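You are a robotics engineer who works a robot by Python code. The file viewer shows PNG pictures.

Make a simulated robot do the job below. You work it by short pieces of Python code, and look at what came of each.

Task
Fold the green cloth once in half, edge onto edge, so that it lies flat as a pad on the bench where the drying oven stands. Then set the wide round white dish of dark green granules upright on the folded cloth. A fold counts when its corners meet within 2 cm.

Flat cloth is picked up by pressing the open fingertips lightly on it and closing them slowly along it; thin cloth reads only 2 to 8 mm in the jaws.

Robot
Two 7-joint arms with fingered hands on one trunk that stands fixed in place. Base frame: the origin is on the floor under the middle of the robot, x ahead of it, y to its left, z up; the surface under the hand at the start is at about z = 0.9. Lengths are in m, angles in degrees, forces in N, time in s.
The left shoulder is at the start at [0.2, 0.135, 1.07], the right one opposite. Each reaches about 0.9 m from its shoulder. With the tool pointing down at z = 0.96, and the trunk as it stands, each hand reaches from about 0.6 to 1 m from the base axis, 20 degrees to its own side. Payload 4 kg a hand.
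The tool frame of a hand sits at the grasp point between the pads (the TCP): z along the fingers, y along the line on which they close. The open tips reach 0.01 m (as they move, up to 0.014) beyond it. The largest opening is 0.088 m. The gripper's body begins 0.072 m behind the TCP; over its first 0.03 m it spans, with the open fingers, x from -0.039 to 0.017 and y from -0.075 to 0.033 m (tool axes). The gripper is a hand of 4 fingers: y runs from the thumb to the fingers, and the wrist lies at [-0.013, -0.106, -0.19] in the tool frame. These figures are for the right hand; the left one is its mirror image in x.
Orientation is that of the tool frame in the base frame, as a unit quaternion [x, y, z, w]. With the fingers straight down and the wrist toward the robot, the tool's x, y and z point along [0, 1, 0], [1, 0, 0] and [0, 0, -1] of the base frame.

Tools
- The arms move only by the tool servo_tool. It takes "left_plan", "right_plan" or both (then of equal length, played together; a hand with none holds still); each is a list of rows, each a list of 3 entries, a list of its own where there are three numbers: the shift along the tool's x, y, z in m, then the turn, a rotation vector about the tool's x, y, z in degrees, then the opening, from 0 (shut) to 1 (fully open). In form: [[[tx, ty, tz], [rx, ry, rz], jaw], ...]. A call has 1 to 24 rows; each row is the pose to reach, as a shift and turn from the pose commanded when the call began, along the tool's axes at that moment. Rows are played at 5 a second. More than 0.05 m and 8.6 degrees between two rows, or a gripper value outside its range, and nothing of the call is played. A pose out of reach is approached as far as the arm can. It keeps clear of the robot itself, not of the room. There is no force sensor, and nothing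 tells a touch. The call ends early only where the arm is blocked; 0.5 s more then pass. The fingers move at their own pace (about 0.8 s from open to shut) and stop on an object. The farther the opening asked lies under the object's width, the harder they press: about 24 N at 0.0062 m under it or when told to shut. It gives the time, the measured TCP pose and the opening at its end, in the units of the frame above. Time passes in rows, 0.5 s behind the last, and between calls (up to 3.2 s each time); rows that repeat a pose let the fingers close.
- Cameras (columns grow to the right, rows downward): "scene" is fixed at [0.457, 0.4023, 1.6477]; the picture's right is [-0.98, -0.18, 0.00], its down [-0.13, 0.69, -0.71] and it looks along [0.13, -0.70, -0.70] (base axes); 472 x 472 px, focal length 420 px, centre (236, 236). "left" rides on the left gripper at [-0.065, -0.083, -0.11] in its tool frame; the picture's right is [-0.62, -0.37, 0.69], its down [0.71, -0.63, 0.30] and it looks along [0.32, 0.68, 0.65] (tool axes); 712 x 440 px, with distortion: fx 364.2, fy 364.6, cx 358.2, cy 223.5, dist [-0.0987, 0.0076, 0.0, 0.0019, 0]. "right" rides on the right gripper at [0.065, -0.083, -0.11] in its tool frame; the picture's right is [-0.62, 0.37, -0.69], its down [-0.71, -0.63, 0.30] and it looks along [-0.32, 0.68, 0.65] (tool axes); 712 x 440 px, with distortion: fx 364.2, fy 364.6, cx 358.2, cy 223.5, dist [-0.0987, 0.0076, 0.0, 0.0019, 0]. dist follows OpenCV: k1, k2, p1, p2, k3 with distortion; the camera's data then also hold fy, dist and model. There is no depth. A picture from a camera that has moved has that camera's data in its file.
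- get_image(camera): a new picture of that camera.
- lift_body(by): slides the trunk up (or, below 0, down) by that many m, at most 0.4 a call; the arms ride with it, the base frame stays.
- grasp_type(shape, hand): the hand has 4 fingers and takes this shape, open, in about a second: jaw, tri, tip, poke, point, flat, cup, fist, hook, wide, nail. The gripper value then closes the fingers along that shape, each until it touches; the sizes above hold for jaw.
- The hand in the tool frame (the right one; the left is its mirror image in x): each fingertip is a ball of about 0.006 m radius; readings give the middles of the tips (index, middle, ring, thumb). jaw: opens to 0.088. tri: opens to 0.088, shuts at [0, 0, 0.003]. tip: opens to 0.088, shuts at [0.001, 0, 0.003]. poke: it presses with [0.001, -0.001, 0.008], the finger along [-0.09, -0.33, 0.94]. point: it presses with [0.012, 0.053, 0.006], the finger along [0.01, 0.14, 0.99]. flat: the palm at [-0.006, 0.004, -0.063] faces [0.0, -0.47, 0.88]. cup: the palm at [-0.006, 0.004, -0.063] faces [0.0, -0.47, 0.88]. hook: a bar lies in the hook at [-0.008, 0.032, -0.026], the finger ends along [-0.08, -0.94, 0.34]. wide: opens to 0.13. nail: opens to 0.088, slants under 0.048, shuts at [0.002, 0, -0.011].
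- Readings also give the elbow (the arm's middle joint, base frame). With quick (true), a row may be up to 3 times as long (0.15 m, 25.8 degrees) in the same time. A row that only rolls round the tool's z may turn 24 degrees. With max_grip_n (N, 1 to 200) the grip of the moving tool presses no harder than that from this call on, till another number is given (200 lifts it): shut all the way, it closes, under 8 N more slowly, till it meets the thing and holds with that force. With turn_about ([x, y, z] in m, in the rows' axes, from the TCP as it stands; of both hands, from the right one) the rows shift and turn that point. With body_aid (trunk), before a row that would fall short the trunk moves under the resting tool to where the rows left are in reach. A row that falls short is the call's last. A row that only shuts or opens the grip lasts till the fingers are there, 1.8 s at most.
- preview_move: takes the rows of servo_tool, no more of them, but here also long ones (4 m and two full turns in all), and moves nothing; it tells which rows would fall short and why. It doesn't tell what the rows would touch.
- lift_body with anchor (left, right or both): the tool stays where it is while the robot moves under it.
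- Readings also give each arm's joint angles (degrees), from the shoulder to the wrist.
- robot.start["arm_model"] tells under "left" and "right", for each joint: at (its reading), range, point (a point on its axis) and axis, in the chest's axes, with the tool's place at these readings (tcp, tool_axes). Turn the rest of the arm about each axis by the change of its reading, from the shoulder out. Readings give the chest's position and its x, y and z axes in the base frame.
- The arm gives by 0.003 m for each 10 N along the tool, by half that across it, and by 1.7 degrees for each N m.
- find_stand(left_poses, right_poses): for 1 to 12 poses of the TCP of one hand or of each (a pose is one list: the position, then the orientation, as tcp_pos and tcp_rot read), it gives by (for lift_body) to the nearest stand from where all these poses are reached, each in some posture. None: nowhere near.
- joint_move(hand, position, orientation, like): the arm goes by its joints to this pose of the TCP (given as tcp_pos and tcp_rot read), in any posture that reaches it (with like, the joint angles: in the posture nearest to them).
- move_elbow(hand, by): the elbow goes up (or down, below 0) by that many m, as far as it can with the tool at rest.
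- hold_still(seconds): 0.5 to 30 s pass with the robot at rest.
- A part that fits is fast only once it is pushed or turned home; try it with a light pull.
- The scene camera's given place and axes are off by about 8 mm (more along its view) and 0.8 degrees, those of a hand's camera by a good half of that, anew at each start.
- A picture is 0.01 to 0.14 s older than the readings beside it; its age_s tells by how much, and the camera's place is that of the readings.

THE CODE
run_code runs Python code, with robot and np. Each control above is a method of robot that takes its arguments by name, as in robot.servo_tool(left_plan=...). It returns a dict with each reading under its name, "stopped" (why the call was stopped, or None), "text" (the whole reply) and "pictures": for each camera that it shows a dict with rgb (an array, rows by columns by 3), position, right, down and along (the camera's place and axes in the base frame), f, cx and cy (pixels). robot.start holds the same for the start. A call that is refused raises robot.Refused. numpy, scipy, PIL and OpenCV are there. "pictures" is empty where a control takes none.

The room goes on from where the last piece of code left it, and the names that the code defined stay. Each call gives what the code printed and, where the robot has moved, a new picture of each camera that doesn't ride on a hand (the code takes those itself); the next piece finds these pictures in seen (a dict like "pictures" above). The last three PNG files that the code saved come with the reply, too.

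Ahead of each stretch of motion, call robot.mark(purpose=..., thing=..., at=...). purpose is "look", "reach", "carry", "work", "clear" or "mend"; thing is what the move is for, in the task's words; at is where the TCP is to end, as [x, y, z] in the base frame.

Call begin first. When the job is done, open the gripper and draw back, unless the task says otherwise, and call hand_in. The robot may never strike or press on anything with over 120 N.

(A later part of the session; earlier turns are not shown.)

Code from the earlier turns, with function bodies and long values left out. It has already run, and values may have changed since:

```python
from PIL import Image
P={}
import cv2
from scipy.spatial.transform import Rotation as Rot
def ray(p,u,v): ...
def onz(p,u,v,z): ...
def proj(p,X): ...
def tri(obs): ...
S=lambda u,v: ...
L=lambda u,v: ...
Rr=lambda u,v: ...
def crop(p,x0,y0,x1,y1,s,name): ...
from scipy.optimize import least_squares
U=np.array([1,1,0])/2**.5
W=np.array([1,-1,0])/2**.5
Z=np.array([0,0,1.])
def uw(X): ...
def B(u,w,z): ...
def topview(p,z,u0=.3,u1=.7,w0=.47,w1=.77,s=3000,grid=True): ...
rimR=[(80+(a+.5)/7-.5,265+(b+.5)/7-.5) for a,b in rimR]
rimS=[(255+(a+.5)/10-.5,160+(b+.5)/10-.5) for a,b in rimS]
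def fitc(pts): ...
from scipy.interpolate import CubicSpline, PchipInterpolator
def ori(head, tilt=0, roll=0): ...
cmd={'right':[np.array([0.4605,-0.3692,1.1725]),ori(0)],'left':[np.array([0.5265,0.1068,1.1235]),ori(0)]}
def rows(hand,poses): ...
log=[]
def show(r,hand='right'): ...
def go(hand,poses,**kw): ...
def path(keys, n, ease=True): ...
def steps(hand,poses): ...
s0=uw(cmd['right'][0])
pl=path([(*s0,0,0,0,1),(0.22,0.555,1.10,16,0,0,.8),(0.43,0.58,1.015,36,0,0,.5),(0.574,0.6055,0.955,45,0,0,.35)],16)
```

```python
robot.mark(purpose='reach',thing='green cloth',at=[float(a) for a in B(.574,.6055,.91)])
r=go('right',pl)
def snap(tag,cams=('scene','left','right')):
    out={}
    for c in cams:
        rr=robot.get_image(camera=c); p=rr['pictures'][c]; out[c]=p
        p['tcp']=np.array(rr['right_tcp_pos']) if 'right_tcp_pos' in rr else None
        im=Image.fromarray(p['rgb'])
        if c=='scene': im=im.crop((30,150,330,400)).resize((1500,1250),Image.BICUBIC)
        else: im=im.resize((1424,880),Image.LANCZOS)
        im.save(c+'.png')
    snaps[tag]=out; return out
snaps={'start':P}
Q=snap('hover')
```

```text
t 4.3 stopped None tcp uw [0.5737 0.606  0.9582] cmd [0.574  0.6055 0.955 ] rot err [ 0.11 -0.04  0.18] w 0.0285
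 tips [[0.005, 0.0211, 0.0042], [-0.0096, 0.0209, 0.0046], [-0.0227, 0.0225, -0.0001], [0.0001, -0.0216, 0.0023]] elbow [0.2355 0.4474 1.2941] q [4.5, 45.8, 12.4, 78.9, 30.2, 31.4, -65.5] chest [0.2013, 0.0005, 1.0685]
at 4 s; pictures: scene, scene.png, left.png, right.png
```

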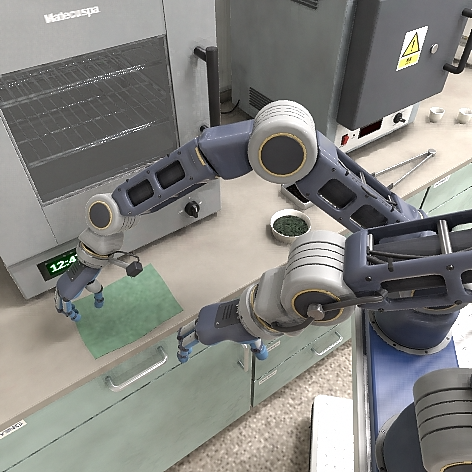

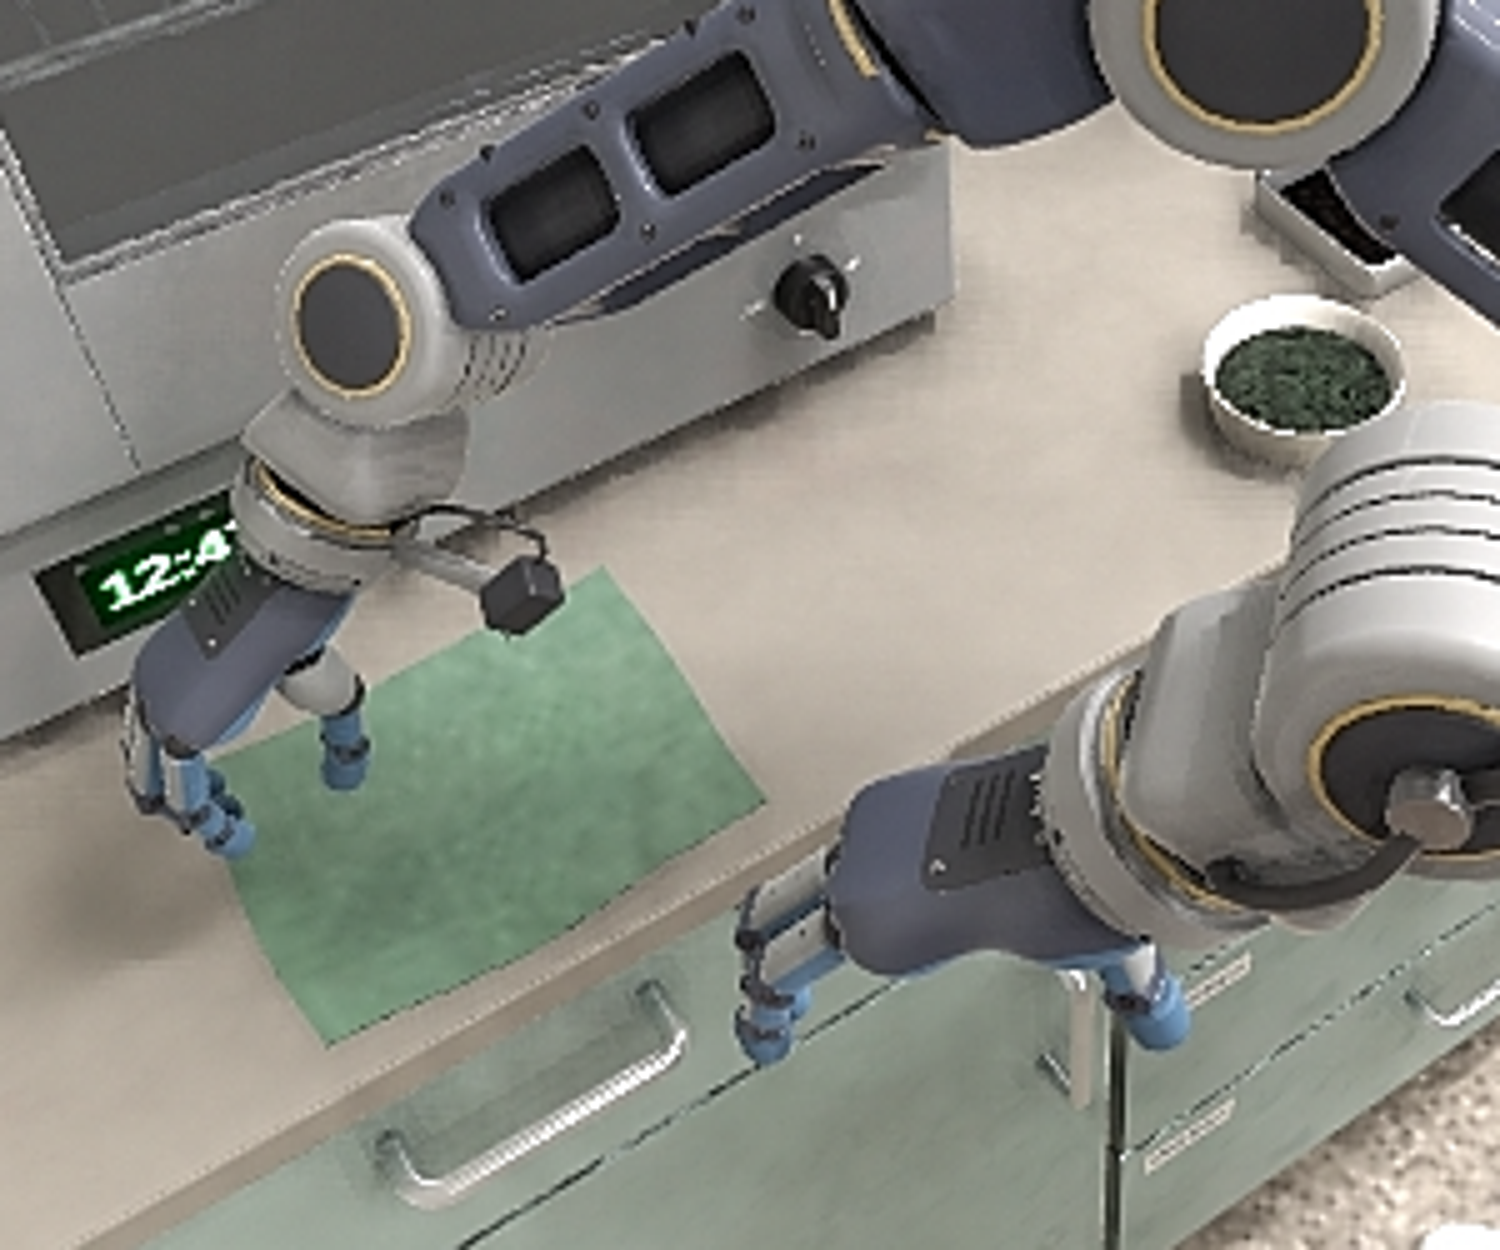

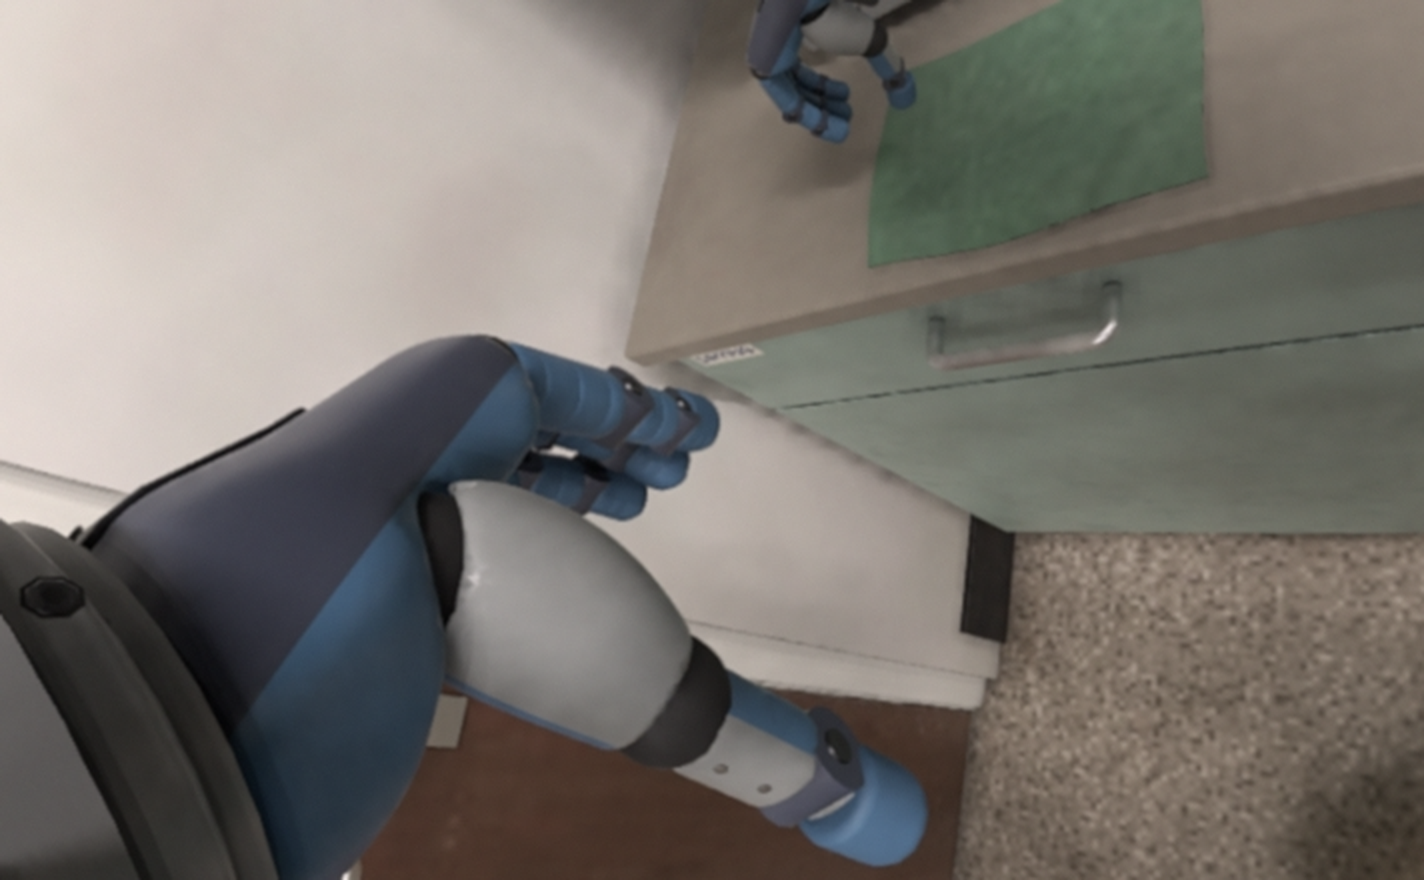

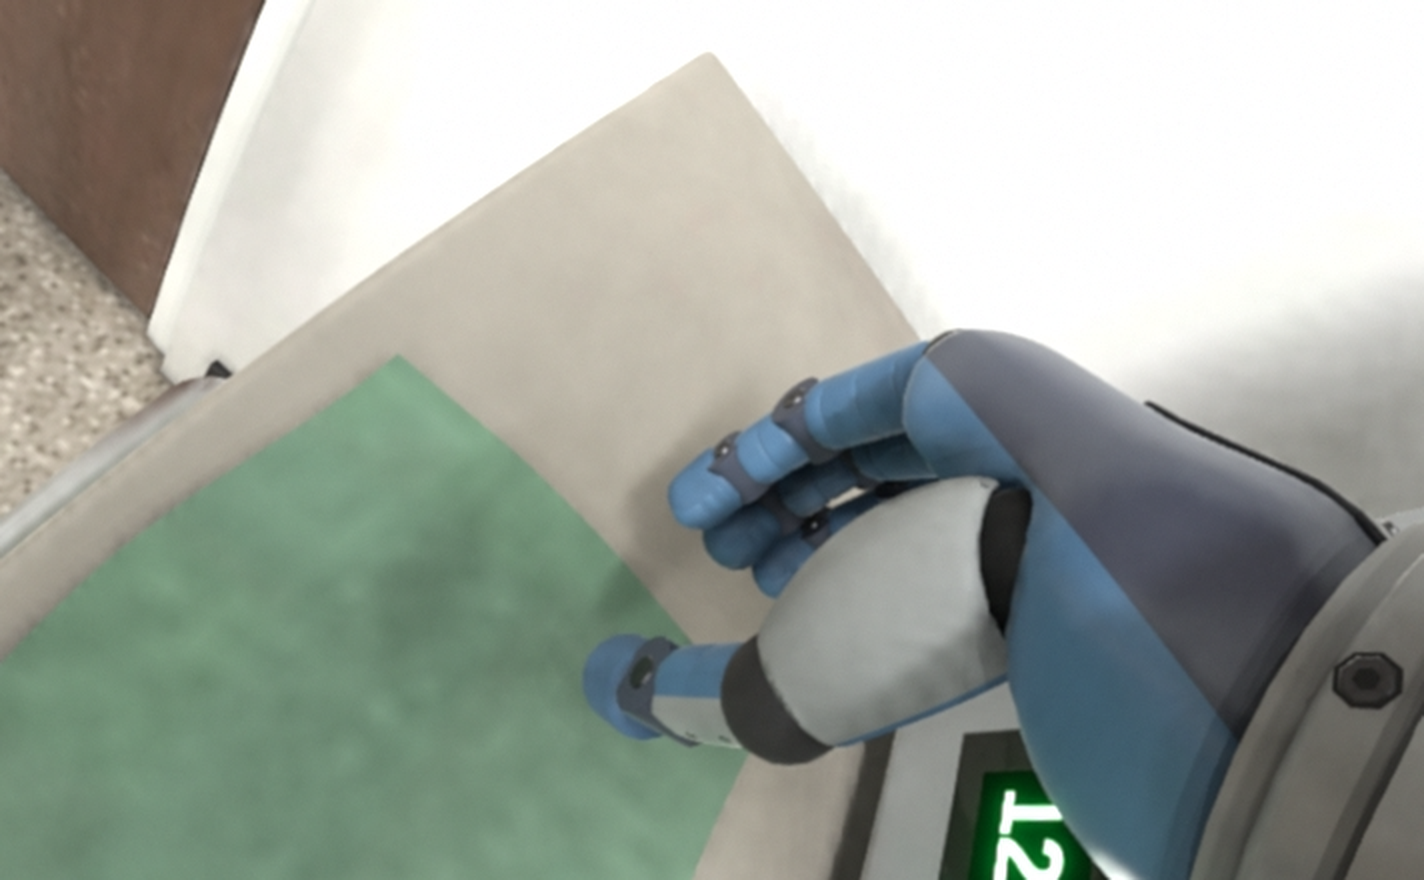

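```python
rr=robot.get_image(camera='right'); print(rr['text']); 
print({k:v for k,v in Q['right'].items() if k!='rgb'})
Image.fromarray(topview(Q['right'],.9,.45,.85,.47,.77)).save('a.png')
Image.fromarray(topview(P['left'],.9,.45,.85,.47,.77)).save('b.png')
crop(Q['left'],360,0,500,100,10,'c.png')
X,e=tri([L(868,267),(Q['right'],398/2-.25,354/2-.25)]);print(uw(X),e)
X,e=tri([L(626,354),(Q['right'],710/2-.25,51/2-.25)]);print(uw(X),e)
```

```text
taken
{'position': array([ 0.7295, -0.0359,  1.0677]), 'right': array([ 0.6993, -0.1792,  0.692 ]), 'down': array([ 0.0555, -0.9516, -0.3025]), 'along': array([ 0.7127,  0.2499, -0.6554]), 'f': 364.2, 'cx': 358.2, 'cy': 223.5, 'fy': 364.6, 'dist': array([-0.0987,  0.0076,  0.    ,  0.0019,  0.    ]), 'model': 'radial', 'age_s': 0.024, 'tcp': None}
[0.6014 0.533  0.8952] [0.0005, 0.0005]
[0.8522 0.5135 0.8943] [0.0006, 0.0006]
at 4 s; pictures: a.png, b.png, c.png
```

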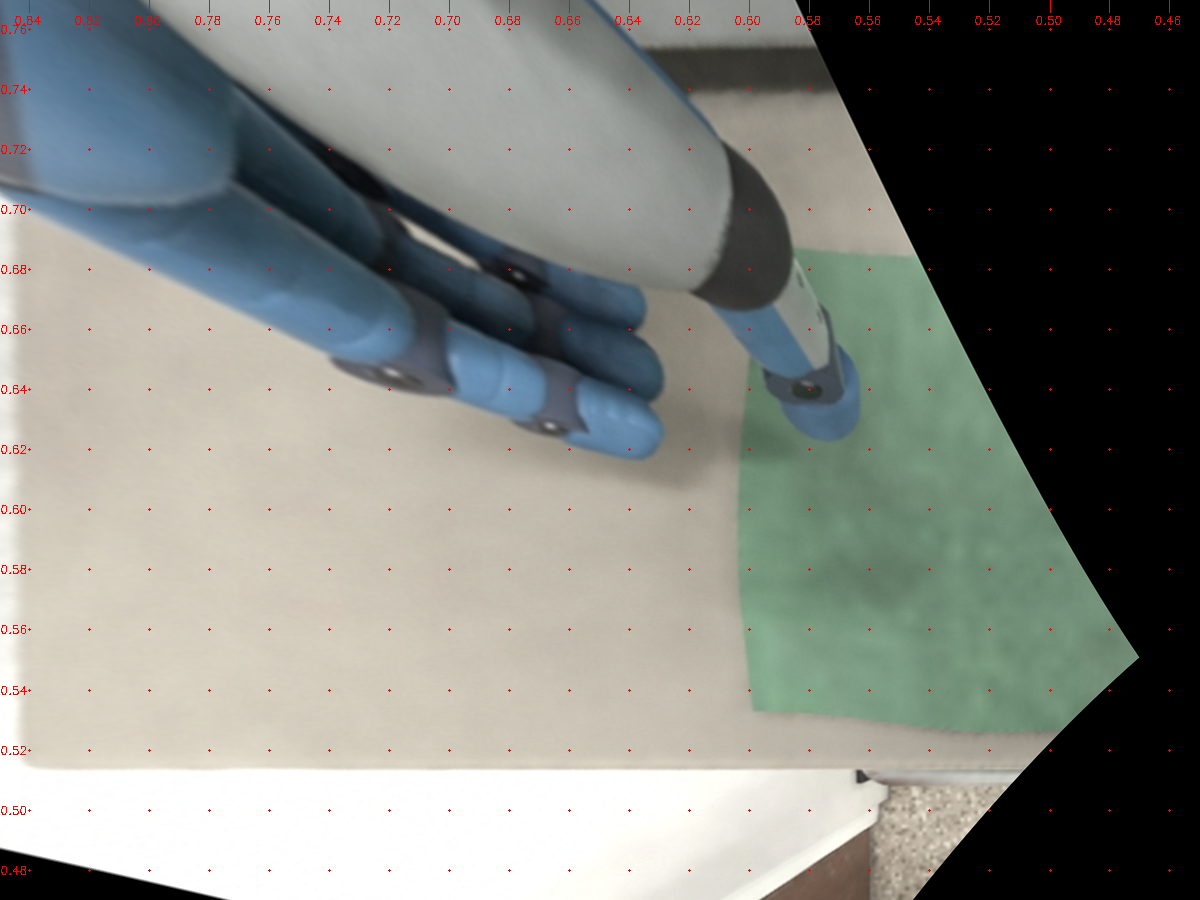

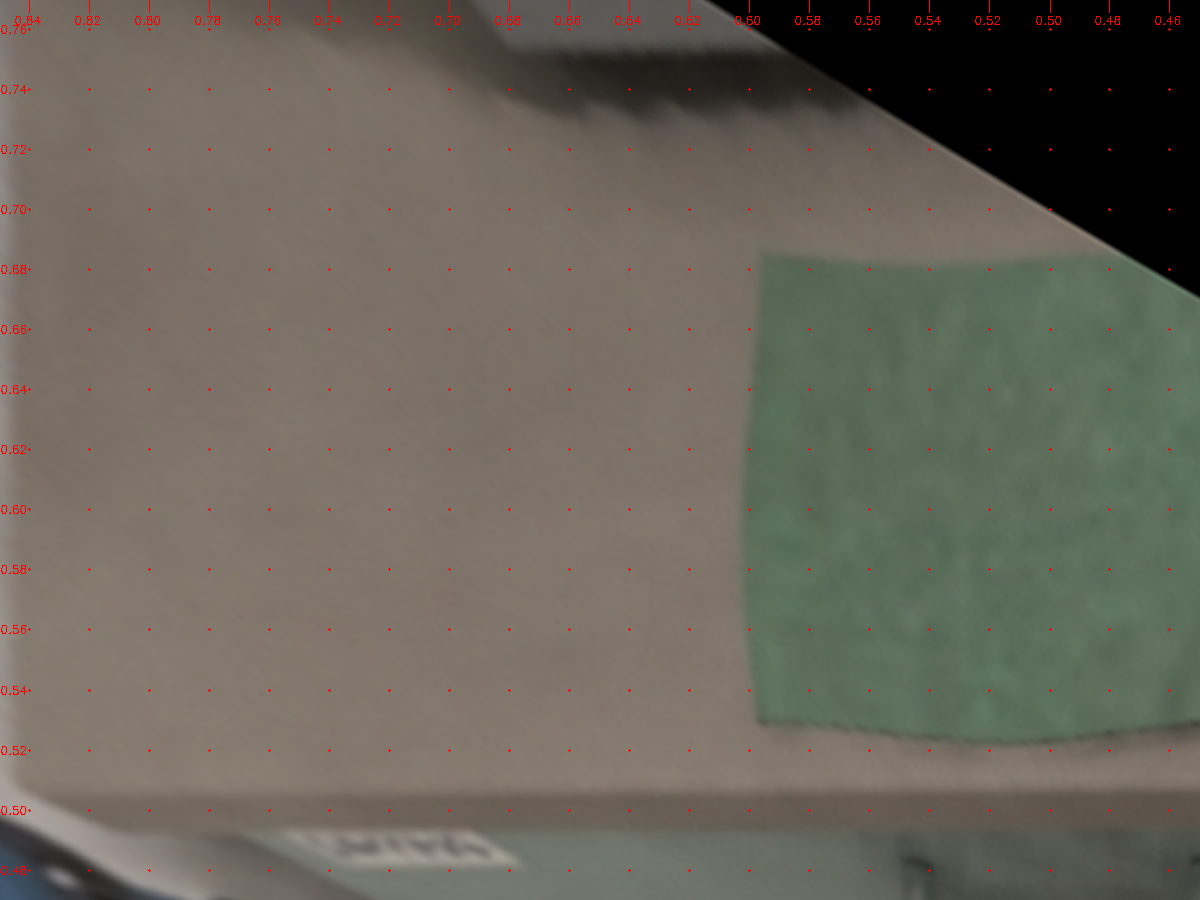

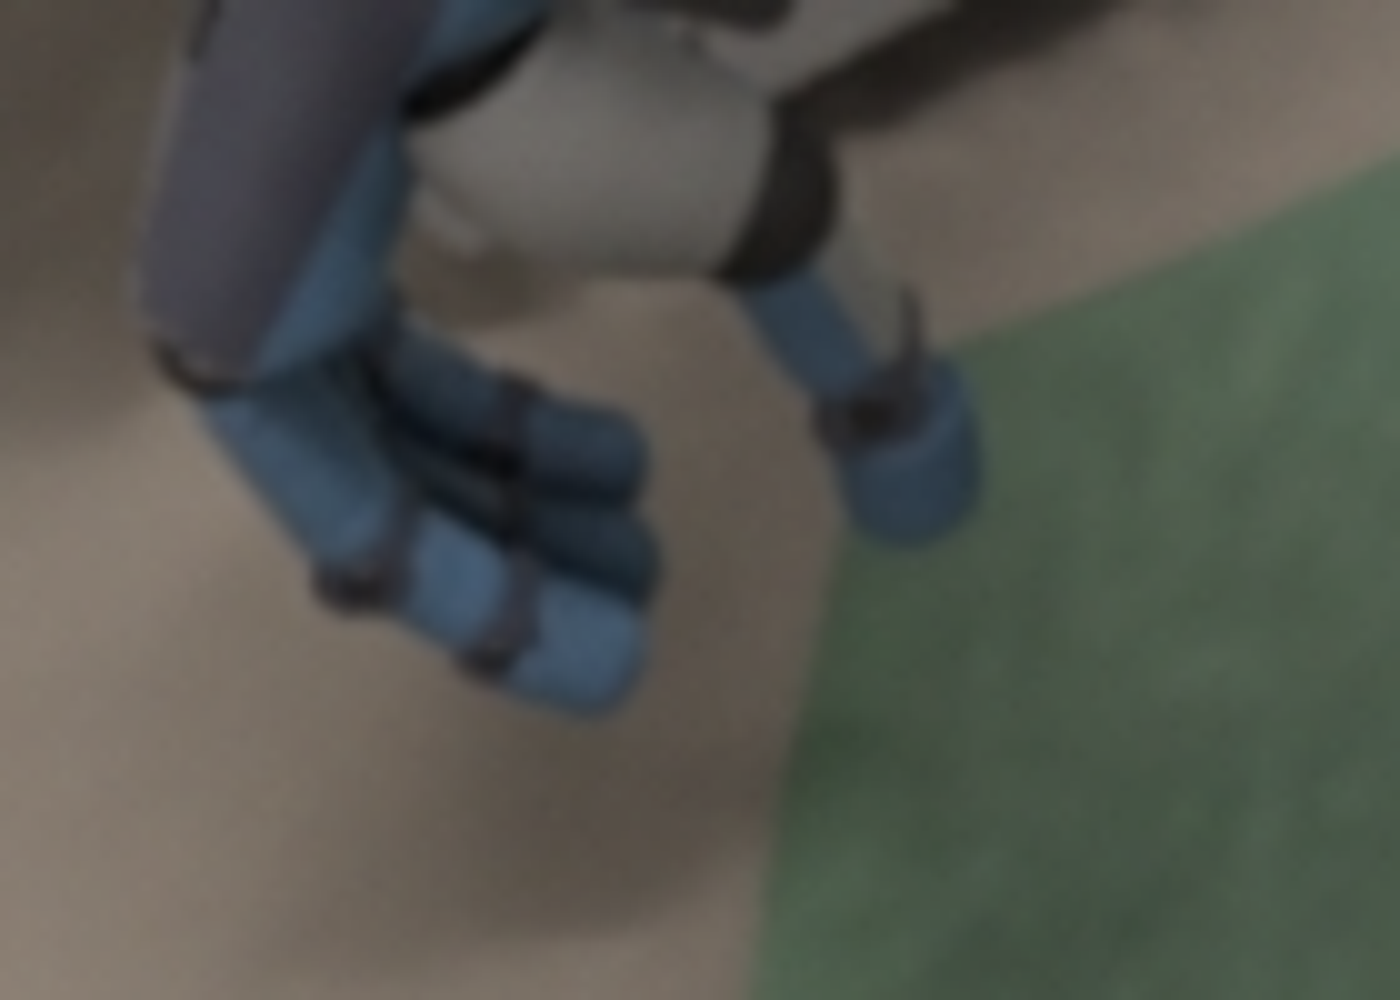

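```python
def tips(r,hand='right'):
    return np.array(r[hand+'_tcp_pos'])+Rot.from_quat(r[hand+'_tcp_rot']).apply(np.array(r[hand+'_fingertips']))
def overlay(p,pts,box,s,rad=.006):
    x0,y0,x1,y1=box
    im=np.array(Image.fromarray(p['rgb'][y0:y1,x0:x1]).resize(((x1-x0)*s,(y1-y0)*s),Image.BICUBIC))
    for X in pts:
        u,v=proj(p,X)[0]; d=np.linalg.norm(X-p['position'])
        cv2.circle(im,(int((u-x0+.5)*s),int((v-y0+.5)*s)),int(rad/d*p['f']*s),(255,0,0),1)
    return im
T=tips(r); print([uw(t) for t in T])
a=overlay(Q['right'],T,(270,190,430,390),4)
b=overlay(Q['left'],T,(390,10,470,85),10)
c=overlay(Q['scene'],T,(50,280,120,335),12)
Image.fromarray(a).save('a.png');Image.fromarray(b).save('b.png');Image.fromarray(c).save('c.png')
```

```text
[array([0.5949, 0.6011, 0.954 ]), array([0.5946, 0.6157, 0.9536]), array([0.5962, 0.6288, 0.9583]), array([0.5521, 0.6058, 0.9559])]
at 4 s; pictures: a.png, b.png, c.png
```

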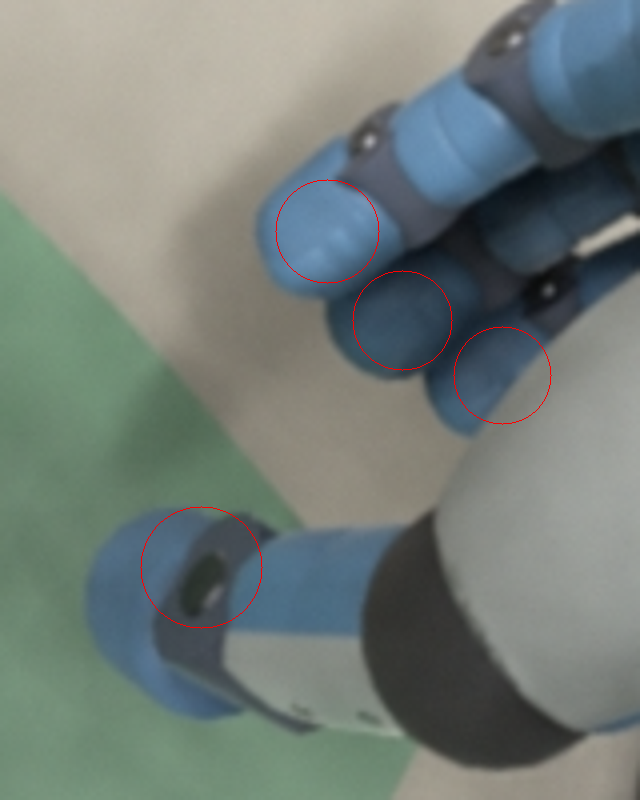

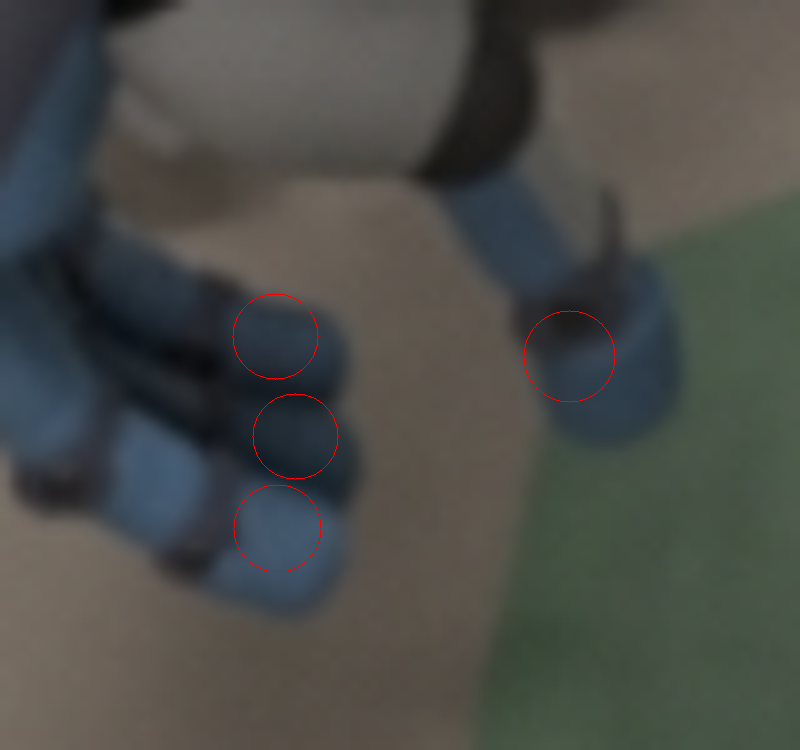

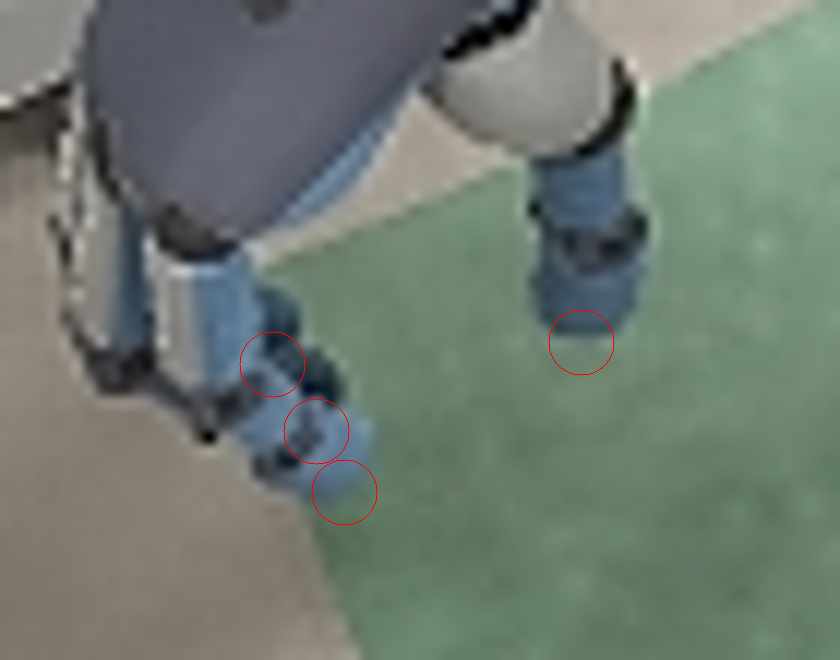

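```python
def corr(p,x):
    q=dict(p); R=np.array([p['right'],p['down'],p['along']]).T
    u_,_,vt=np.linalg.svd(R); R=u_@vt
    q['position']=p['position']+R@x[:3]; R2=R@Rot.from_rotvec(x[3:]).as_matrix()
    q['right'],q['down'],q['along']=R2.T; return q
cp=lambda a,b,x0,y0,s:(x0+(a+.5)/s-.5,y0+(b+.5)/s-.5)
h2=lambda a,b:cp(a,b,0,0,2)
obs=[('A','scene',P['scene'],cp(122,484,55,250,9)),('B','scene',P['scene'],cp(862,116,55,250,9)),('C','scene',P['scene'],cp(1157,541,55,250,9)),('D','scene',P['scene'],cp(366,988,55,250,9)),
('A','left',P['left'],h2(894,73)),('C','left',P['left'],h2(1208,177)),('D','left',P['left'],h2(868,267)),('E','left',P['left'],h2(625,355)),
('B','right',P['right'],h2(452,156)),('C','right',P['right'],h2(197,73)),('D','right',Q['right'],h2(398,353)),('E','right',Q['right'],h2(711,50)),
('I','right',Q['right'],cp(316,243,270,190,4)),('I','left',Q['left'],cp(290,555,390,10,10)),('I','scene',Q['scene'],cp(335,452,50,280,12)),
('M','right',Q['right'],cp(388,320,270,190,4)),('M','left',Q['left'],cp(305,460,390,10,10)),
('T','right',Q['right'],cp(172,605,270,190,4)),('T','left',Q['left'],cp(612,378,390,10,10)),('T','scene',Q['scene'],cp(585,290,50,280,12)),
('O','scene',P['scene'],cp(662,632,0,0,3)),('O','right',P['right'],h2(560,470)),('N','scene',P['scene'],cp(78,897,0,0,3)),('N','left',P['left'],h2(813,52)),
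('H','scene',P['scene'],cp(662,525,0,0,3)),('H','right',P['right'],h2(668,402)),
]
names=sorted({o[0] for o in obs}); cams=['scene','left','right']
X0={n:tri([(o[2],*o[3]) for o in obs if o[0]==n])[0] for n in names}
def unpack(x): return {c:x[6*i:6*i+6] for i,c in enumerate(cams)},{n:x[19+3*i:22+3*i] for i,n in enumerate(names)},x[18]
def res(x):
    cx,X,h=unpack(x); out=[]
    for n,c,p,uv in obs:
        s=1.0 if n in 'ABCDE' else (3 if n=='T' else 1.5)
        out+=list((proj(corr(p,cx[c]),X[n])[0]-uv)/(s*(0.7 if c=='scene' else 1)))
    for c in cams:
        k=1 if c=='scene' else .55
        out+=list(cx[c][:3]/(k*np.array([.005,.005,.009])))+list(cx[c][3:]/(k*np.radians(.5)))
    for n in 'ABCD': out.append((X[n][2]-h-.002)/.001)
    out.append((X['E'][2]-h)/.001); out.append((X['O'][2]-X['N'][2])/.001)
    out+=list((X['I']-T[0])/.0015)+list((X['M']-T[1])/.0015)+list((X['T']-T[3])/.003)
    return np.array(out)
x0=np.r_[np.zeros(18),.897,np.concatenate([X0[n] for n in names])]
sol=least_squares(res,x0,x_scale=.01); CX,XX,h=unpack(sol.x)
print(sol.cost,len(sol.fun),'h',h,np.sqrt(np.linalg.inv(sol.jac.T@sol.jac)[18,18]))
for c in cams: print(c,CX[c][:3],np.degrees(CX[c][3:]))
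for n in names: print(n,uw(XX[n]))
print(sol.fun.round(1))
```

```text
6.4955758911928765 85 h 0.8973662416175726 0.002497327714713823
scene [-0.0007  0.0018  0.0064] [-0.6585  0.0675  0.5247]
left [-0.0016 -0.0003 -0.0033] [ 0.0879 -0.1597  0.0394]
right [ 0.0008 -0.0012 -0.0009] [0.0312 0.1855 0.1764]
A [0.5989 0.6918 0.8993]
B [0.4016 0.6921 0.8997]
C [0.4043 0.5329 0.8991]
D [0.6016 0.5324 0.8993]
E [0.8556 0.5137 0.8973]
H [0.1735 0.7297 1.0321]
I [0.5952 0.6012 0.9536]
M [0.5952 0.6149 0.9536]
N [0.6698 0.7412 0.9136]
O [0.1728 0.7398 0.9136]
T [0.5498 0.6063 0.9546]
[-0.  -0.5 -0.1  0.8  0.2  0.2 -0.6 -0.6 -0.   0.4  0.3 -0.  -0.7  0.3
 -0.1 -0.2  0.3  0.4  0.4 -0.5 -0.4  0.2 -0.1 -0.  -0.1 -0.3  0.2 -0.4
  0.3 -0.4  0.1  0.3  0.1  0.1  0.2 -0.3 -0.1 -0.2  0.2  0.  -0.1 -0.3
 -0.2  0.   0.   0.6  0.1 -0.5  0.3  0.6  0.4 -0.1 -0.1  0.4  0.7 -1.3
  0.1  1.  -0.6 -0.1 -0.7  0.3 -0.6  0.1  0.3 -0.4 -0.2  0.1  0.7  0.6
 -0.   0.4 -0.2 -0.1 -0.  -0.   0.3  0.1 -0.2 -0.1  0.6  0.  -0.4 -0.7
 -0.5]
at 4 s; pictures: none, as the robot has not moved
```

```python
cmd['right'][0][2]=0.9578
def C(p,c): return corr(p,CX[c])
s0=uw(cmd['right'][0])
pl=[(B(.576,.608,.943),ori(45,.5),.35),(B(.5775,.6095,.928),ori(45,1.2),.35),(B(.578,.61,.918),ori(45,1.5),.35),(B(.578,.61,.9125),ori(45,1.5),.35),(B(.578,.61,.9095),ori(45,1.5),.35)]
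r=go('right',pl)
Q2=snap('touch')
print([uw(t) for t in tips(r)])
X,e=None,None
Image.fromarray(np.vstack([topview(C(Q['right'],'right'),.899,.47,.67,.5,.66),topview(C(Q2['right'],'right'),.899,.47,.67,.5,.66)])).save('a.png')
crop(Q2['left'],390,10,530,140,8,'b.png')
Image.open('right.png').save('c.png')
```

```text
t 5.6 stopped None tcp uw [0.5764 0.6112 0.9115] cmd [0.578  0.61   0.9095] rot err [0.05 0.1  0.18] w 0.0288
 tips [[0.005, 0.0211, 0.0042], [-0.0096, 0.0209, 0.0046], [-0.0227, 0.0225, -0.0001], [0.0001, -0.0216, 0.0023]] elbow [0.2385 0.4709 1.2675] q [7.6, 51.1, 16.8, 79.6, 31.9, 25.4, -71.0] chest [0.2011, 0.0005, 1.0687]
[array([0.5976, 0.6062, 0.9078]), array([0.5973, 0.6208, 0.9074]), array([0.5988, 0.6339, 0.9121]), array([0.5548, 0.611 , 0.9087])]
at 6 s; pictures: scene, a.png, b.png, c.png
```

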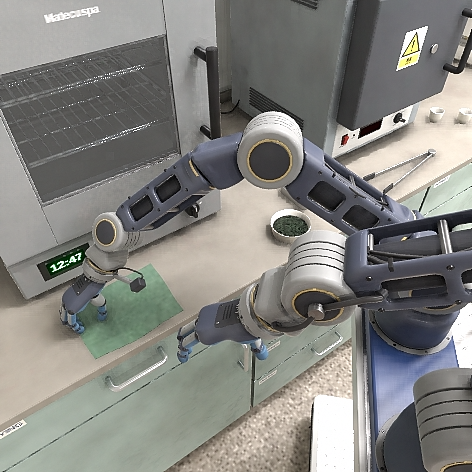

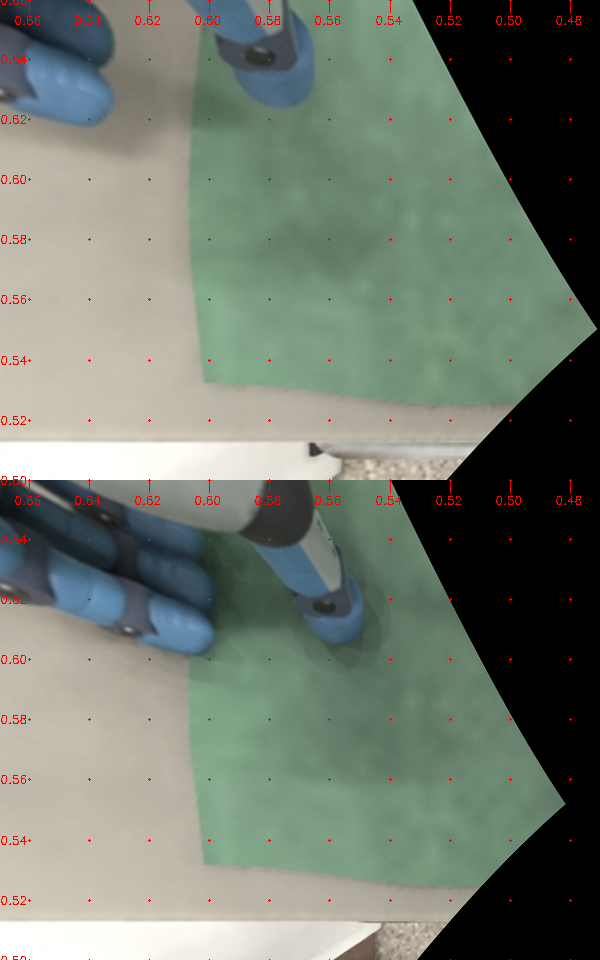

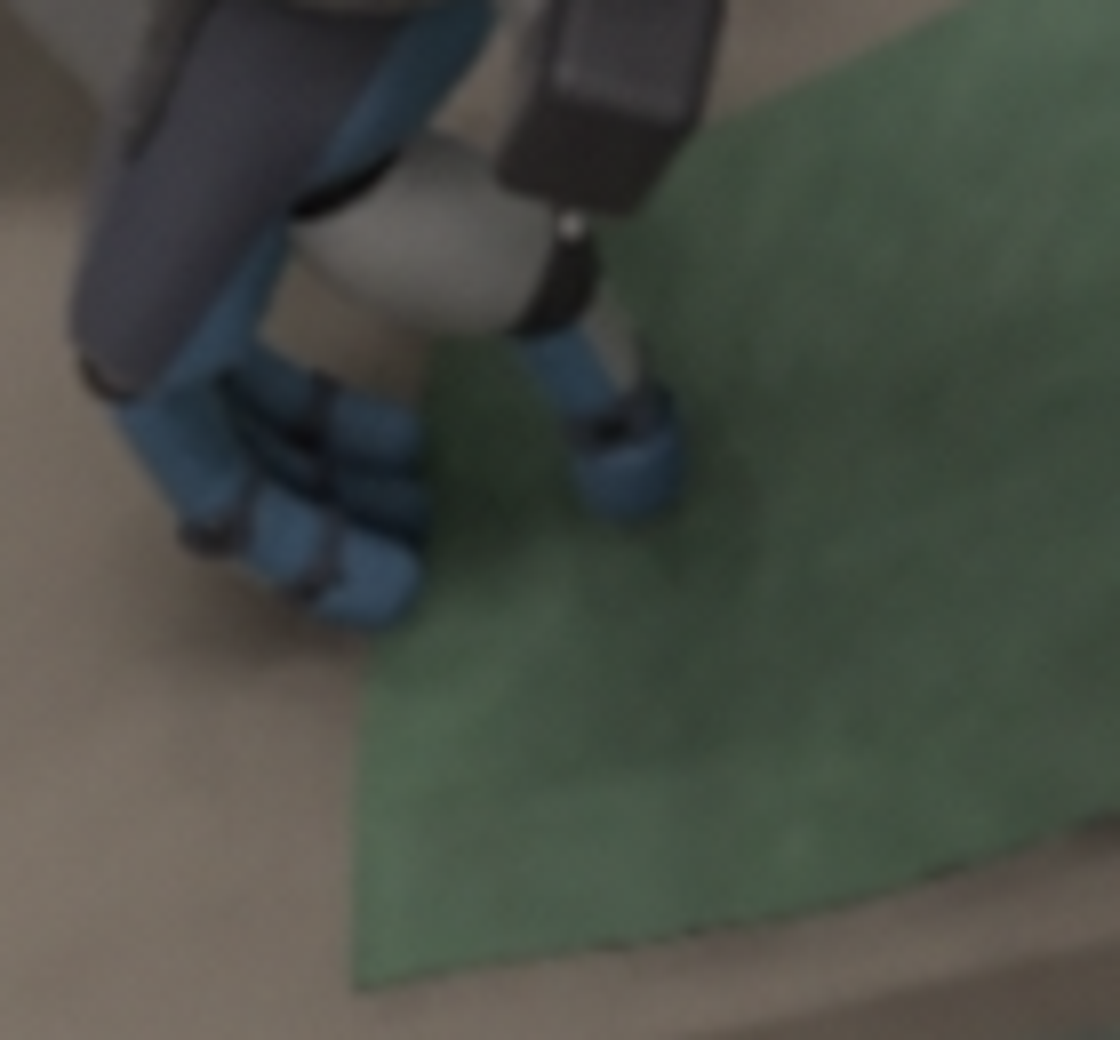

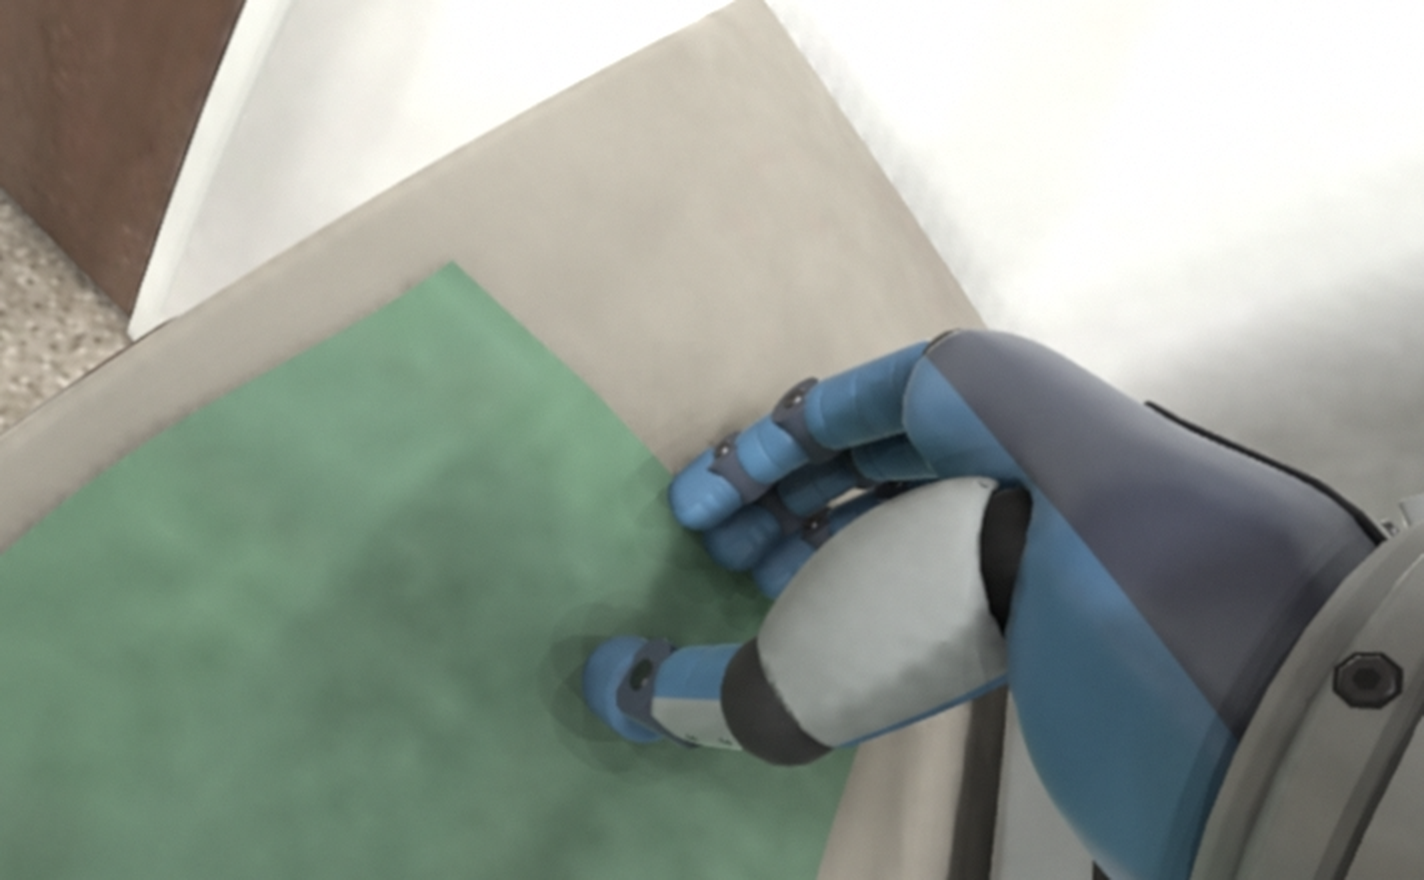

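```python
pl=[(B(.5785,.6095,.908),ori(45,1.5),.35),(B(.579,.609,.9065),ori(45,1.5),.35)]
r=go('right',pl)
Q3=snap('press')
print([uw(t) for t in tips(r)])
a=np.array(crop(Q2['right'],250,190,430,400,4,'a.png'));b=np.array(crop(Q3['right'],250,190,430,400,4,'a.png'))
Image.fromarray(np.hstack([a,b])).save('a.png')
a=np.array(crop(Q2['left'],400,40,490,100,8,'b.png'));b=np.array(crop(Q3['left'],400,40,490,100,8,'b.png'))
Image.fromarray(np.hstack([a,b])).save('b.png')
```

```text
t 6.4 stopped None tcp uw [0.5776 0.6116 0.9109] cmd [0.579  0.609  0.9065] rot err [ 0.22 -0.09  0.18] w 0.0302
 tips [[0.005, 0.0211, 0.0042], [-0.0089, 0.021, 0.0037], [-0.0227, 0.0225, -0.0001], [0.0001, -0.0231, 0.0016]] elbow [0.2412 0.4693 1.2714] q [7.2, 51.1, 16.4, 79.3, 31.8, 25.6, -70.6] chest [0.201, 0.0004, 1.0686]
[array([0.5988, 0.6066, 0.9072]), array([0.5987, 0.6205, 0.9077]), array([0.6001, 0.6343, 0.9115]), array([0.5546, 0.6114, 0.9088])]
at 6 s; pictures: scene, right.png, a.png, b.png
```

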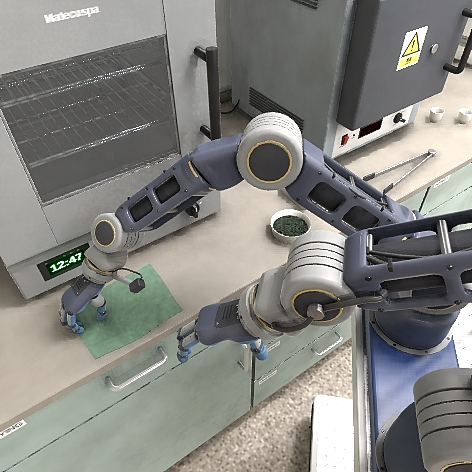

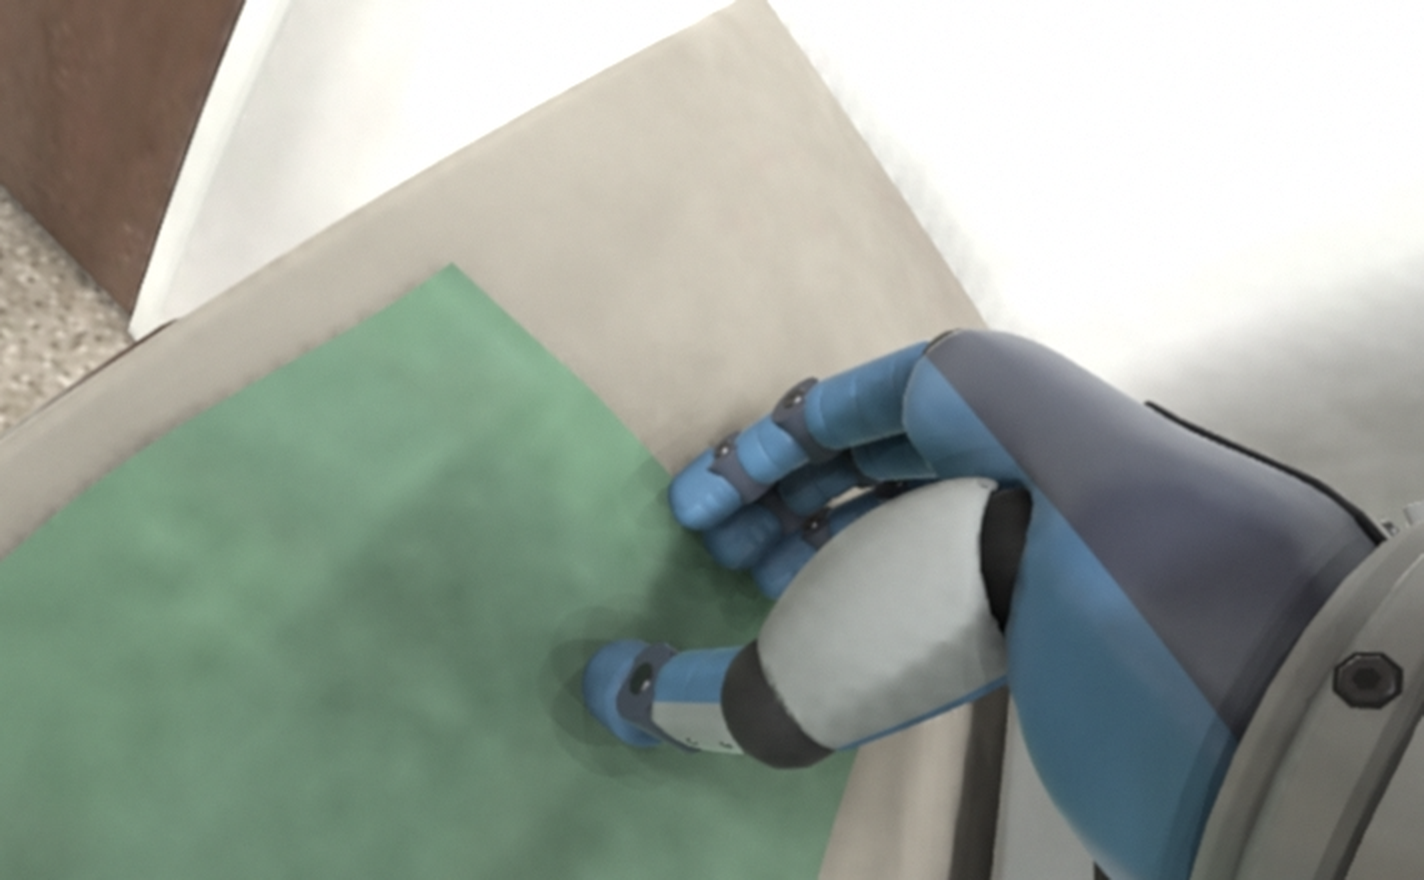

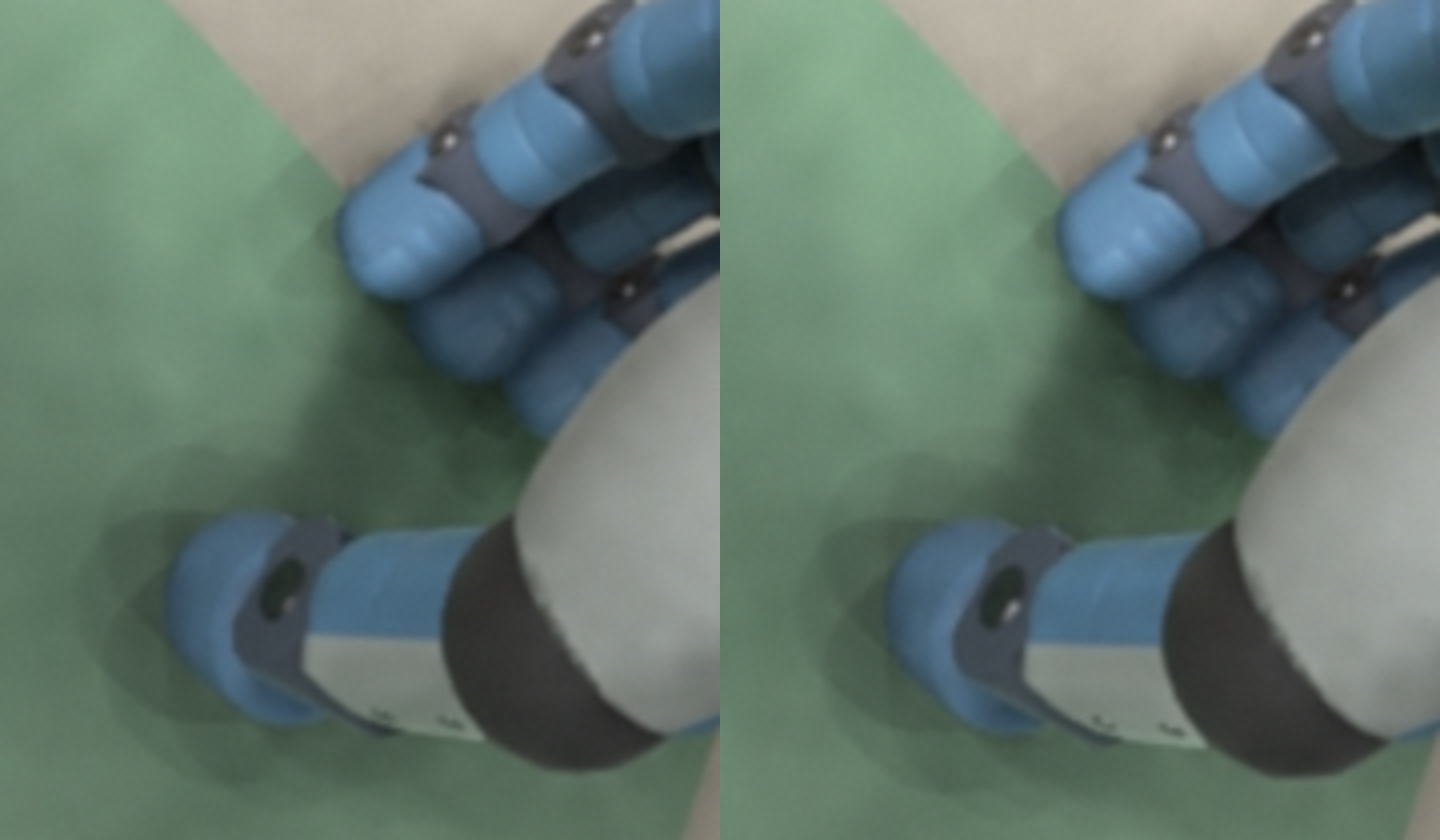

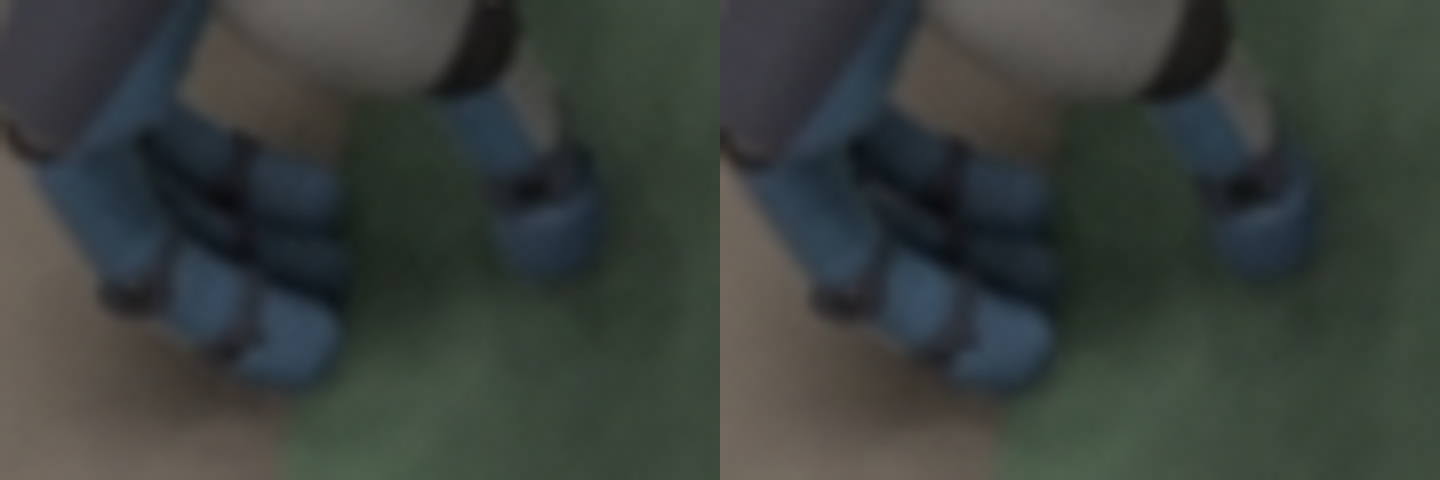

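```python
robot.mark(purpose='reach',thing='green cloth',at=[float(a) for a in B(.566,.61,.911)])
pl=[]
js=[.35,.30,.25,.20,.15,.10,.05,0,0]
for i,j in enumerate(js):
    pl.append((B(.578-(.35-max(j,.05))*.044,.61,.908),ori(45,-1-2*min(i,5)/5),j))
r=go('right',pl)
Q4=snap('pinch')
print([uw(t) for t in tips(r)])
crop(Q4['left'],380,0,620,150,6,'left.png').save('left.png')
```

```text
t 9.0 stopped None tcp uw [0.5641 0.6102 0.909 ] cmd [0.5648 0.61   0.908 ] rot err [-0.32 -0.12 -0.07] w 0.0
 tips [[0.0045, 0.0009, 0.003], [-0.0088, 0.0013, 0.0017], [-0.0233, 0.0009, -0.0001], [-0.0004, 0.0108, -0.0025]] elbow [0.2472 0.4623 1.2749] q [4.8, 50.0, 12.2, 79.4, 29.4, 28.8, -67.2] chest [0.2011, 0.0005, 1.0686]
[array([0.5648, 0.6057, 0.906 ]), array([0.5653, 0.619 , 0.9073]), array([0.565 , 0.6335, 0.9091]), array([0.575 , 0.6105, 0.911 ])]
at 11 s; pictures: scene, scene.png, right.png, left.png
```

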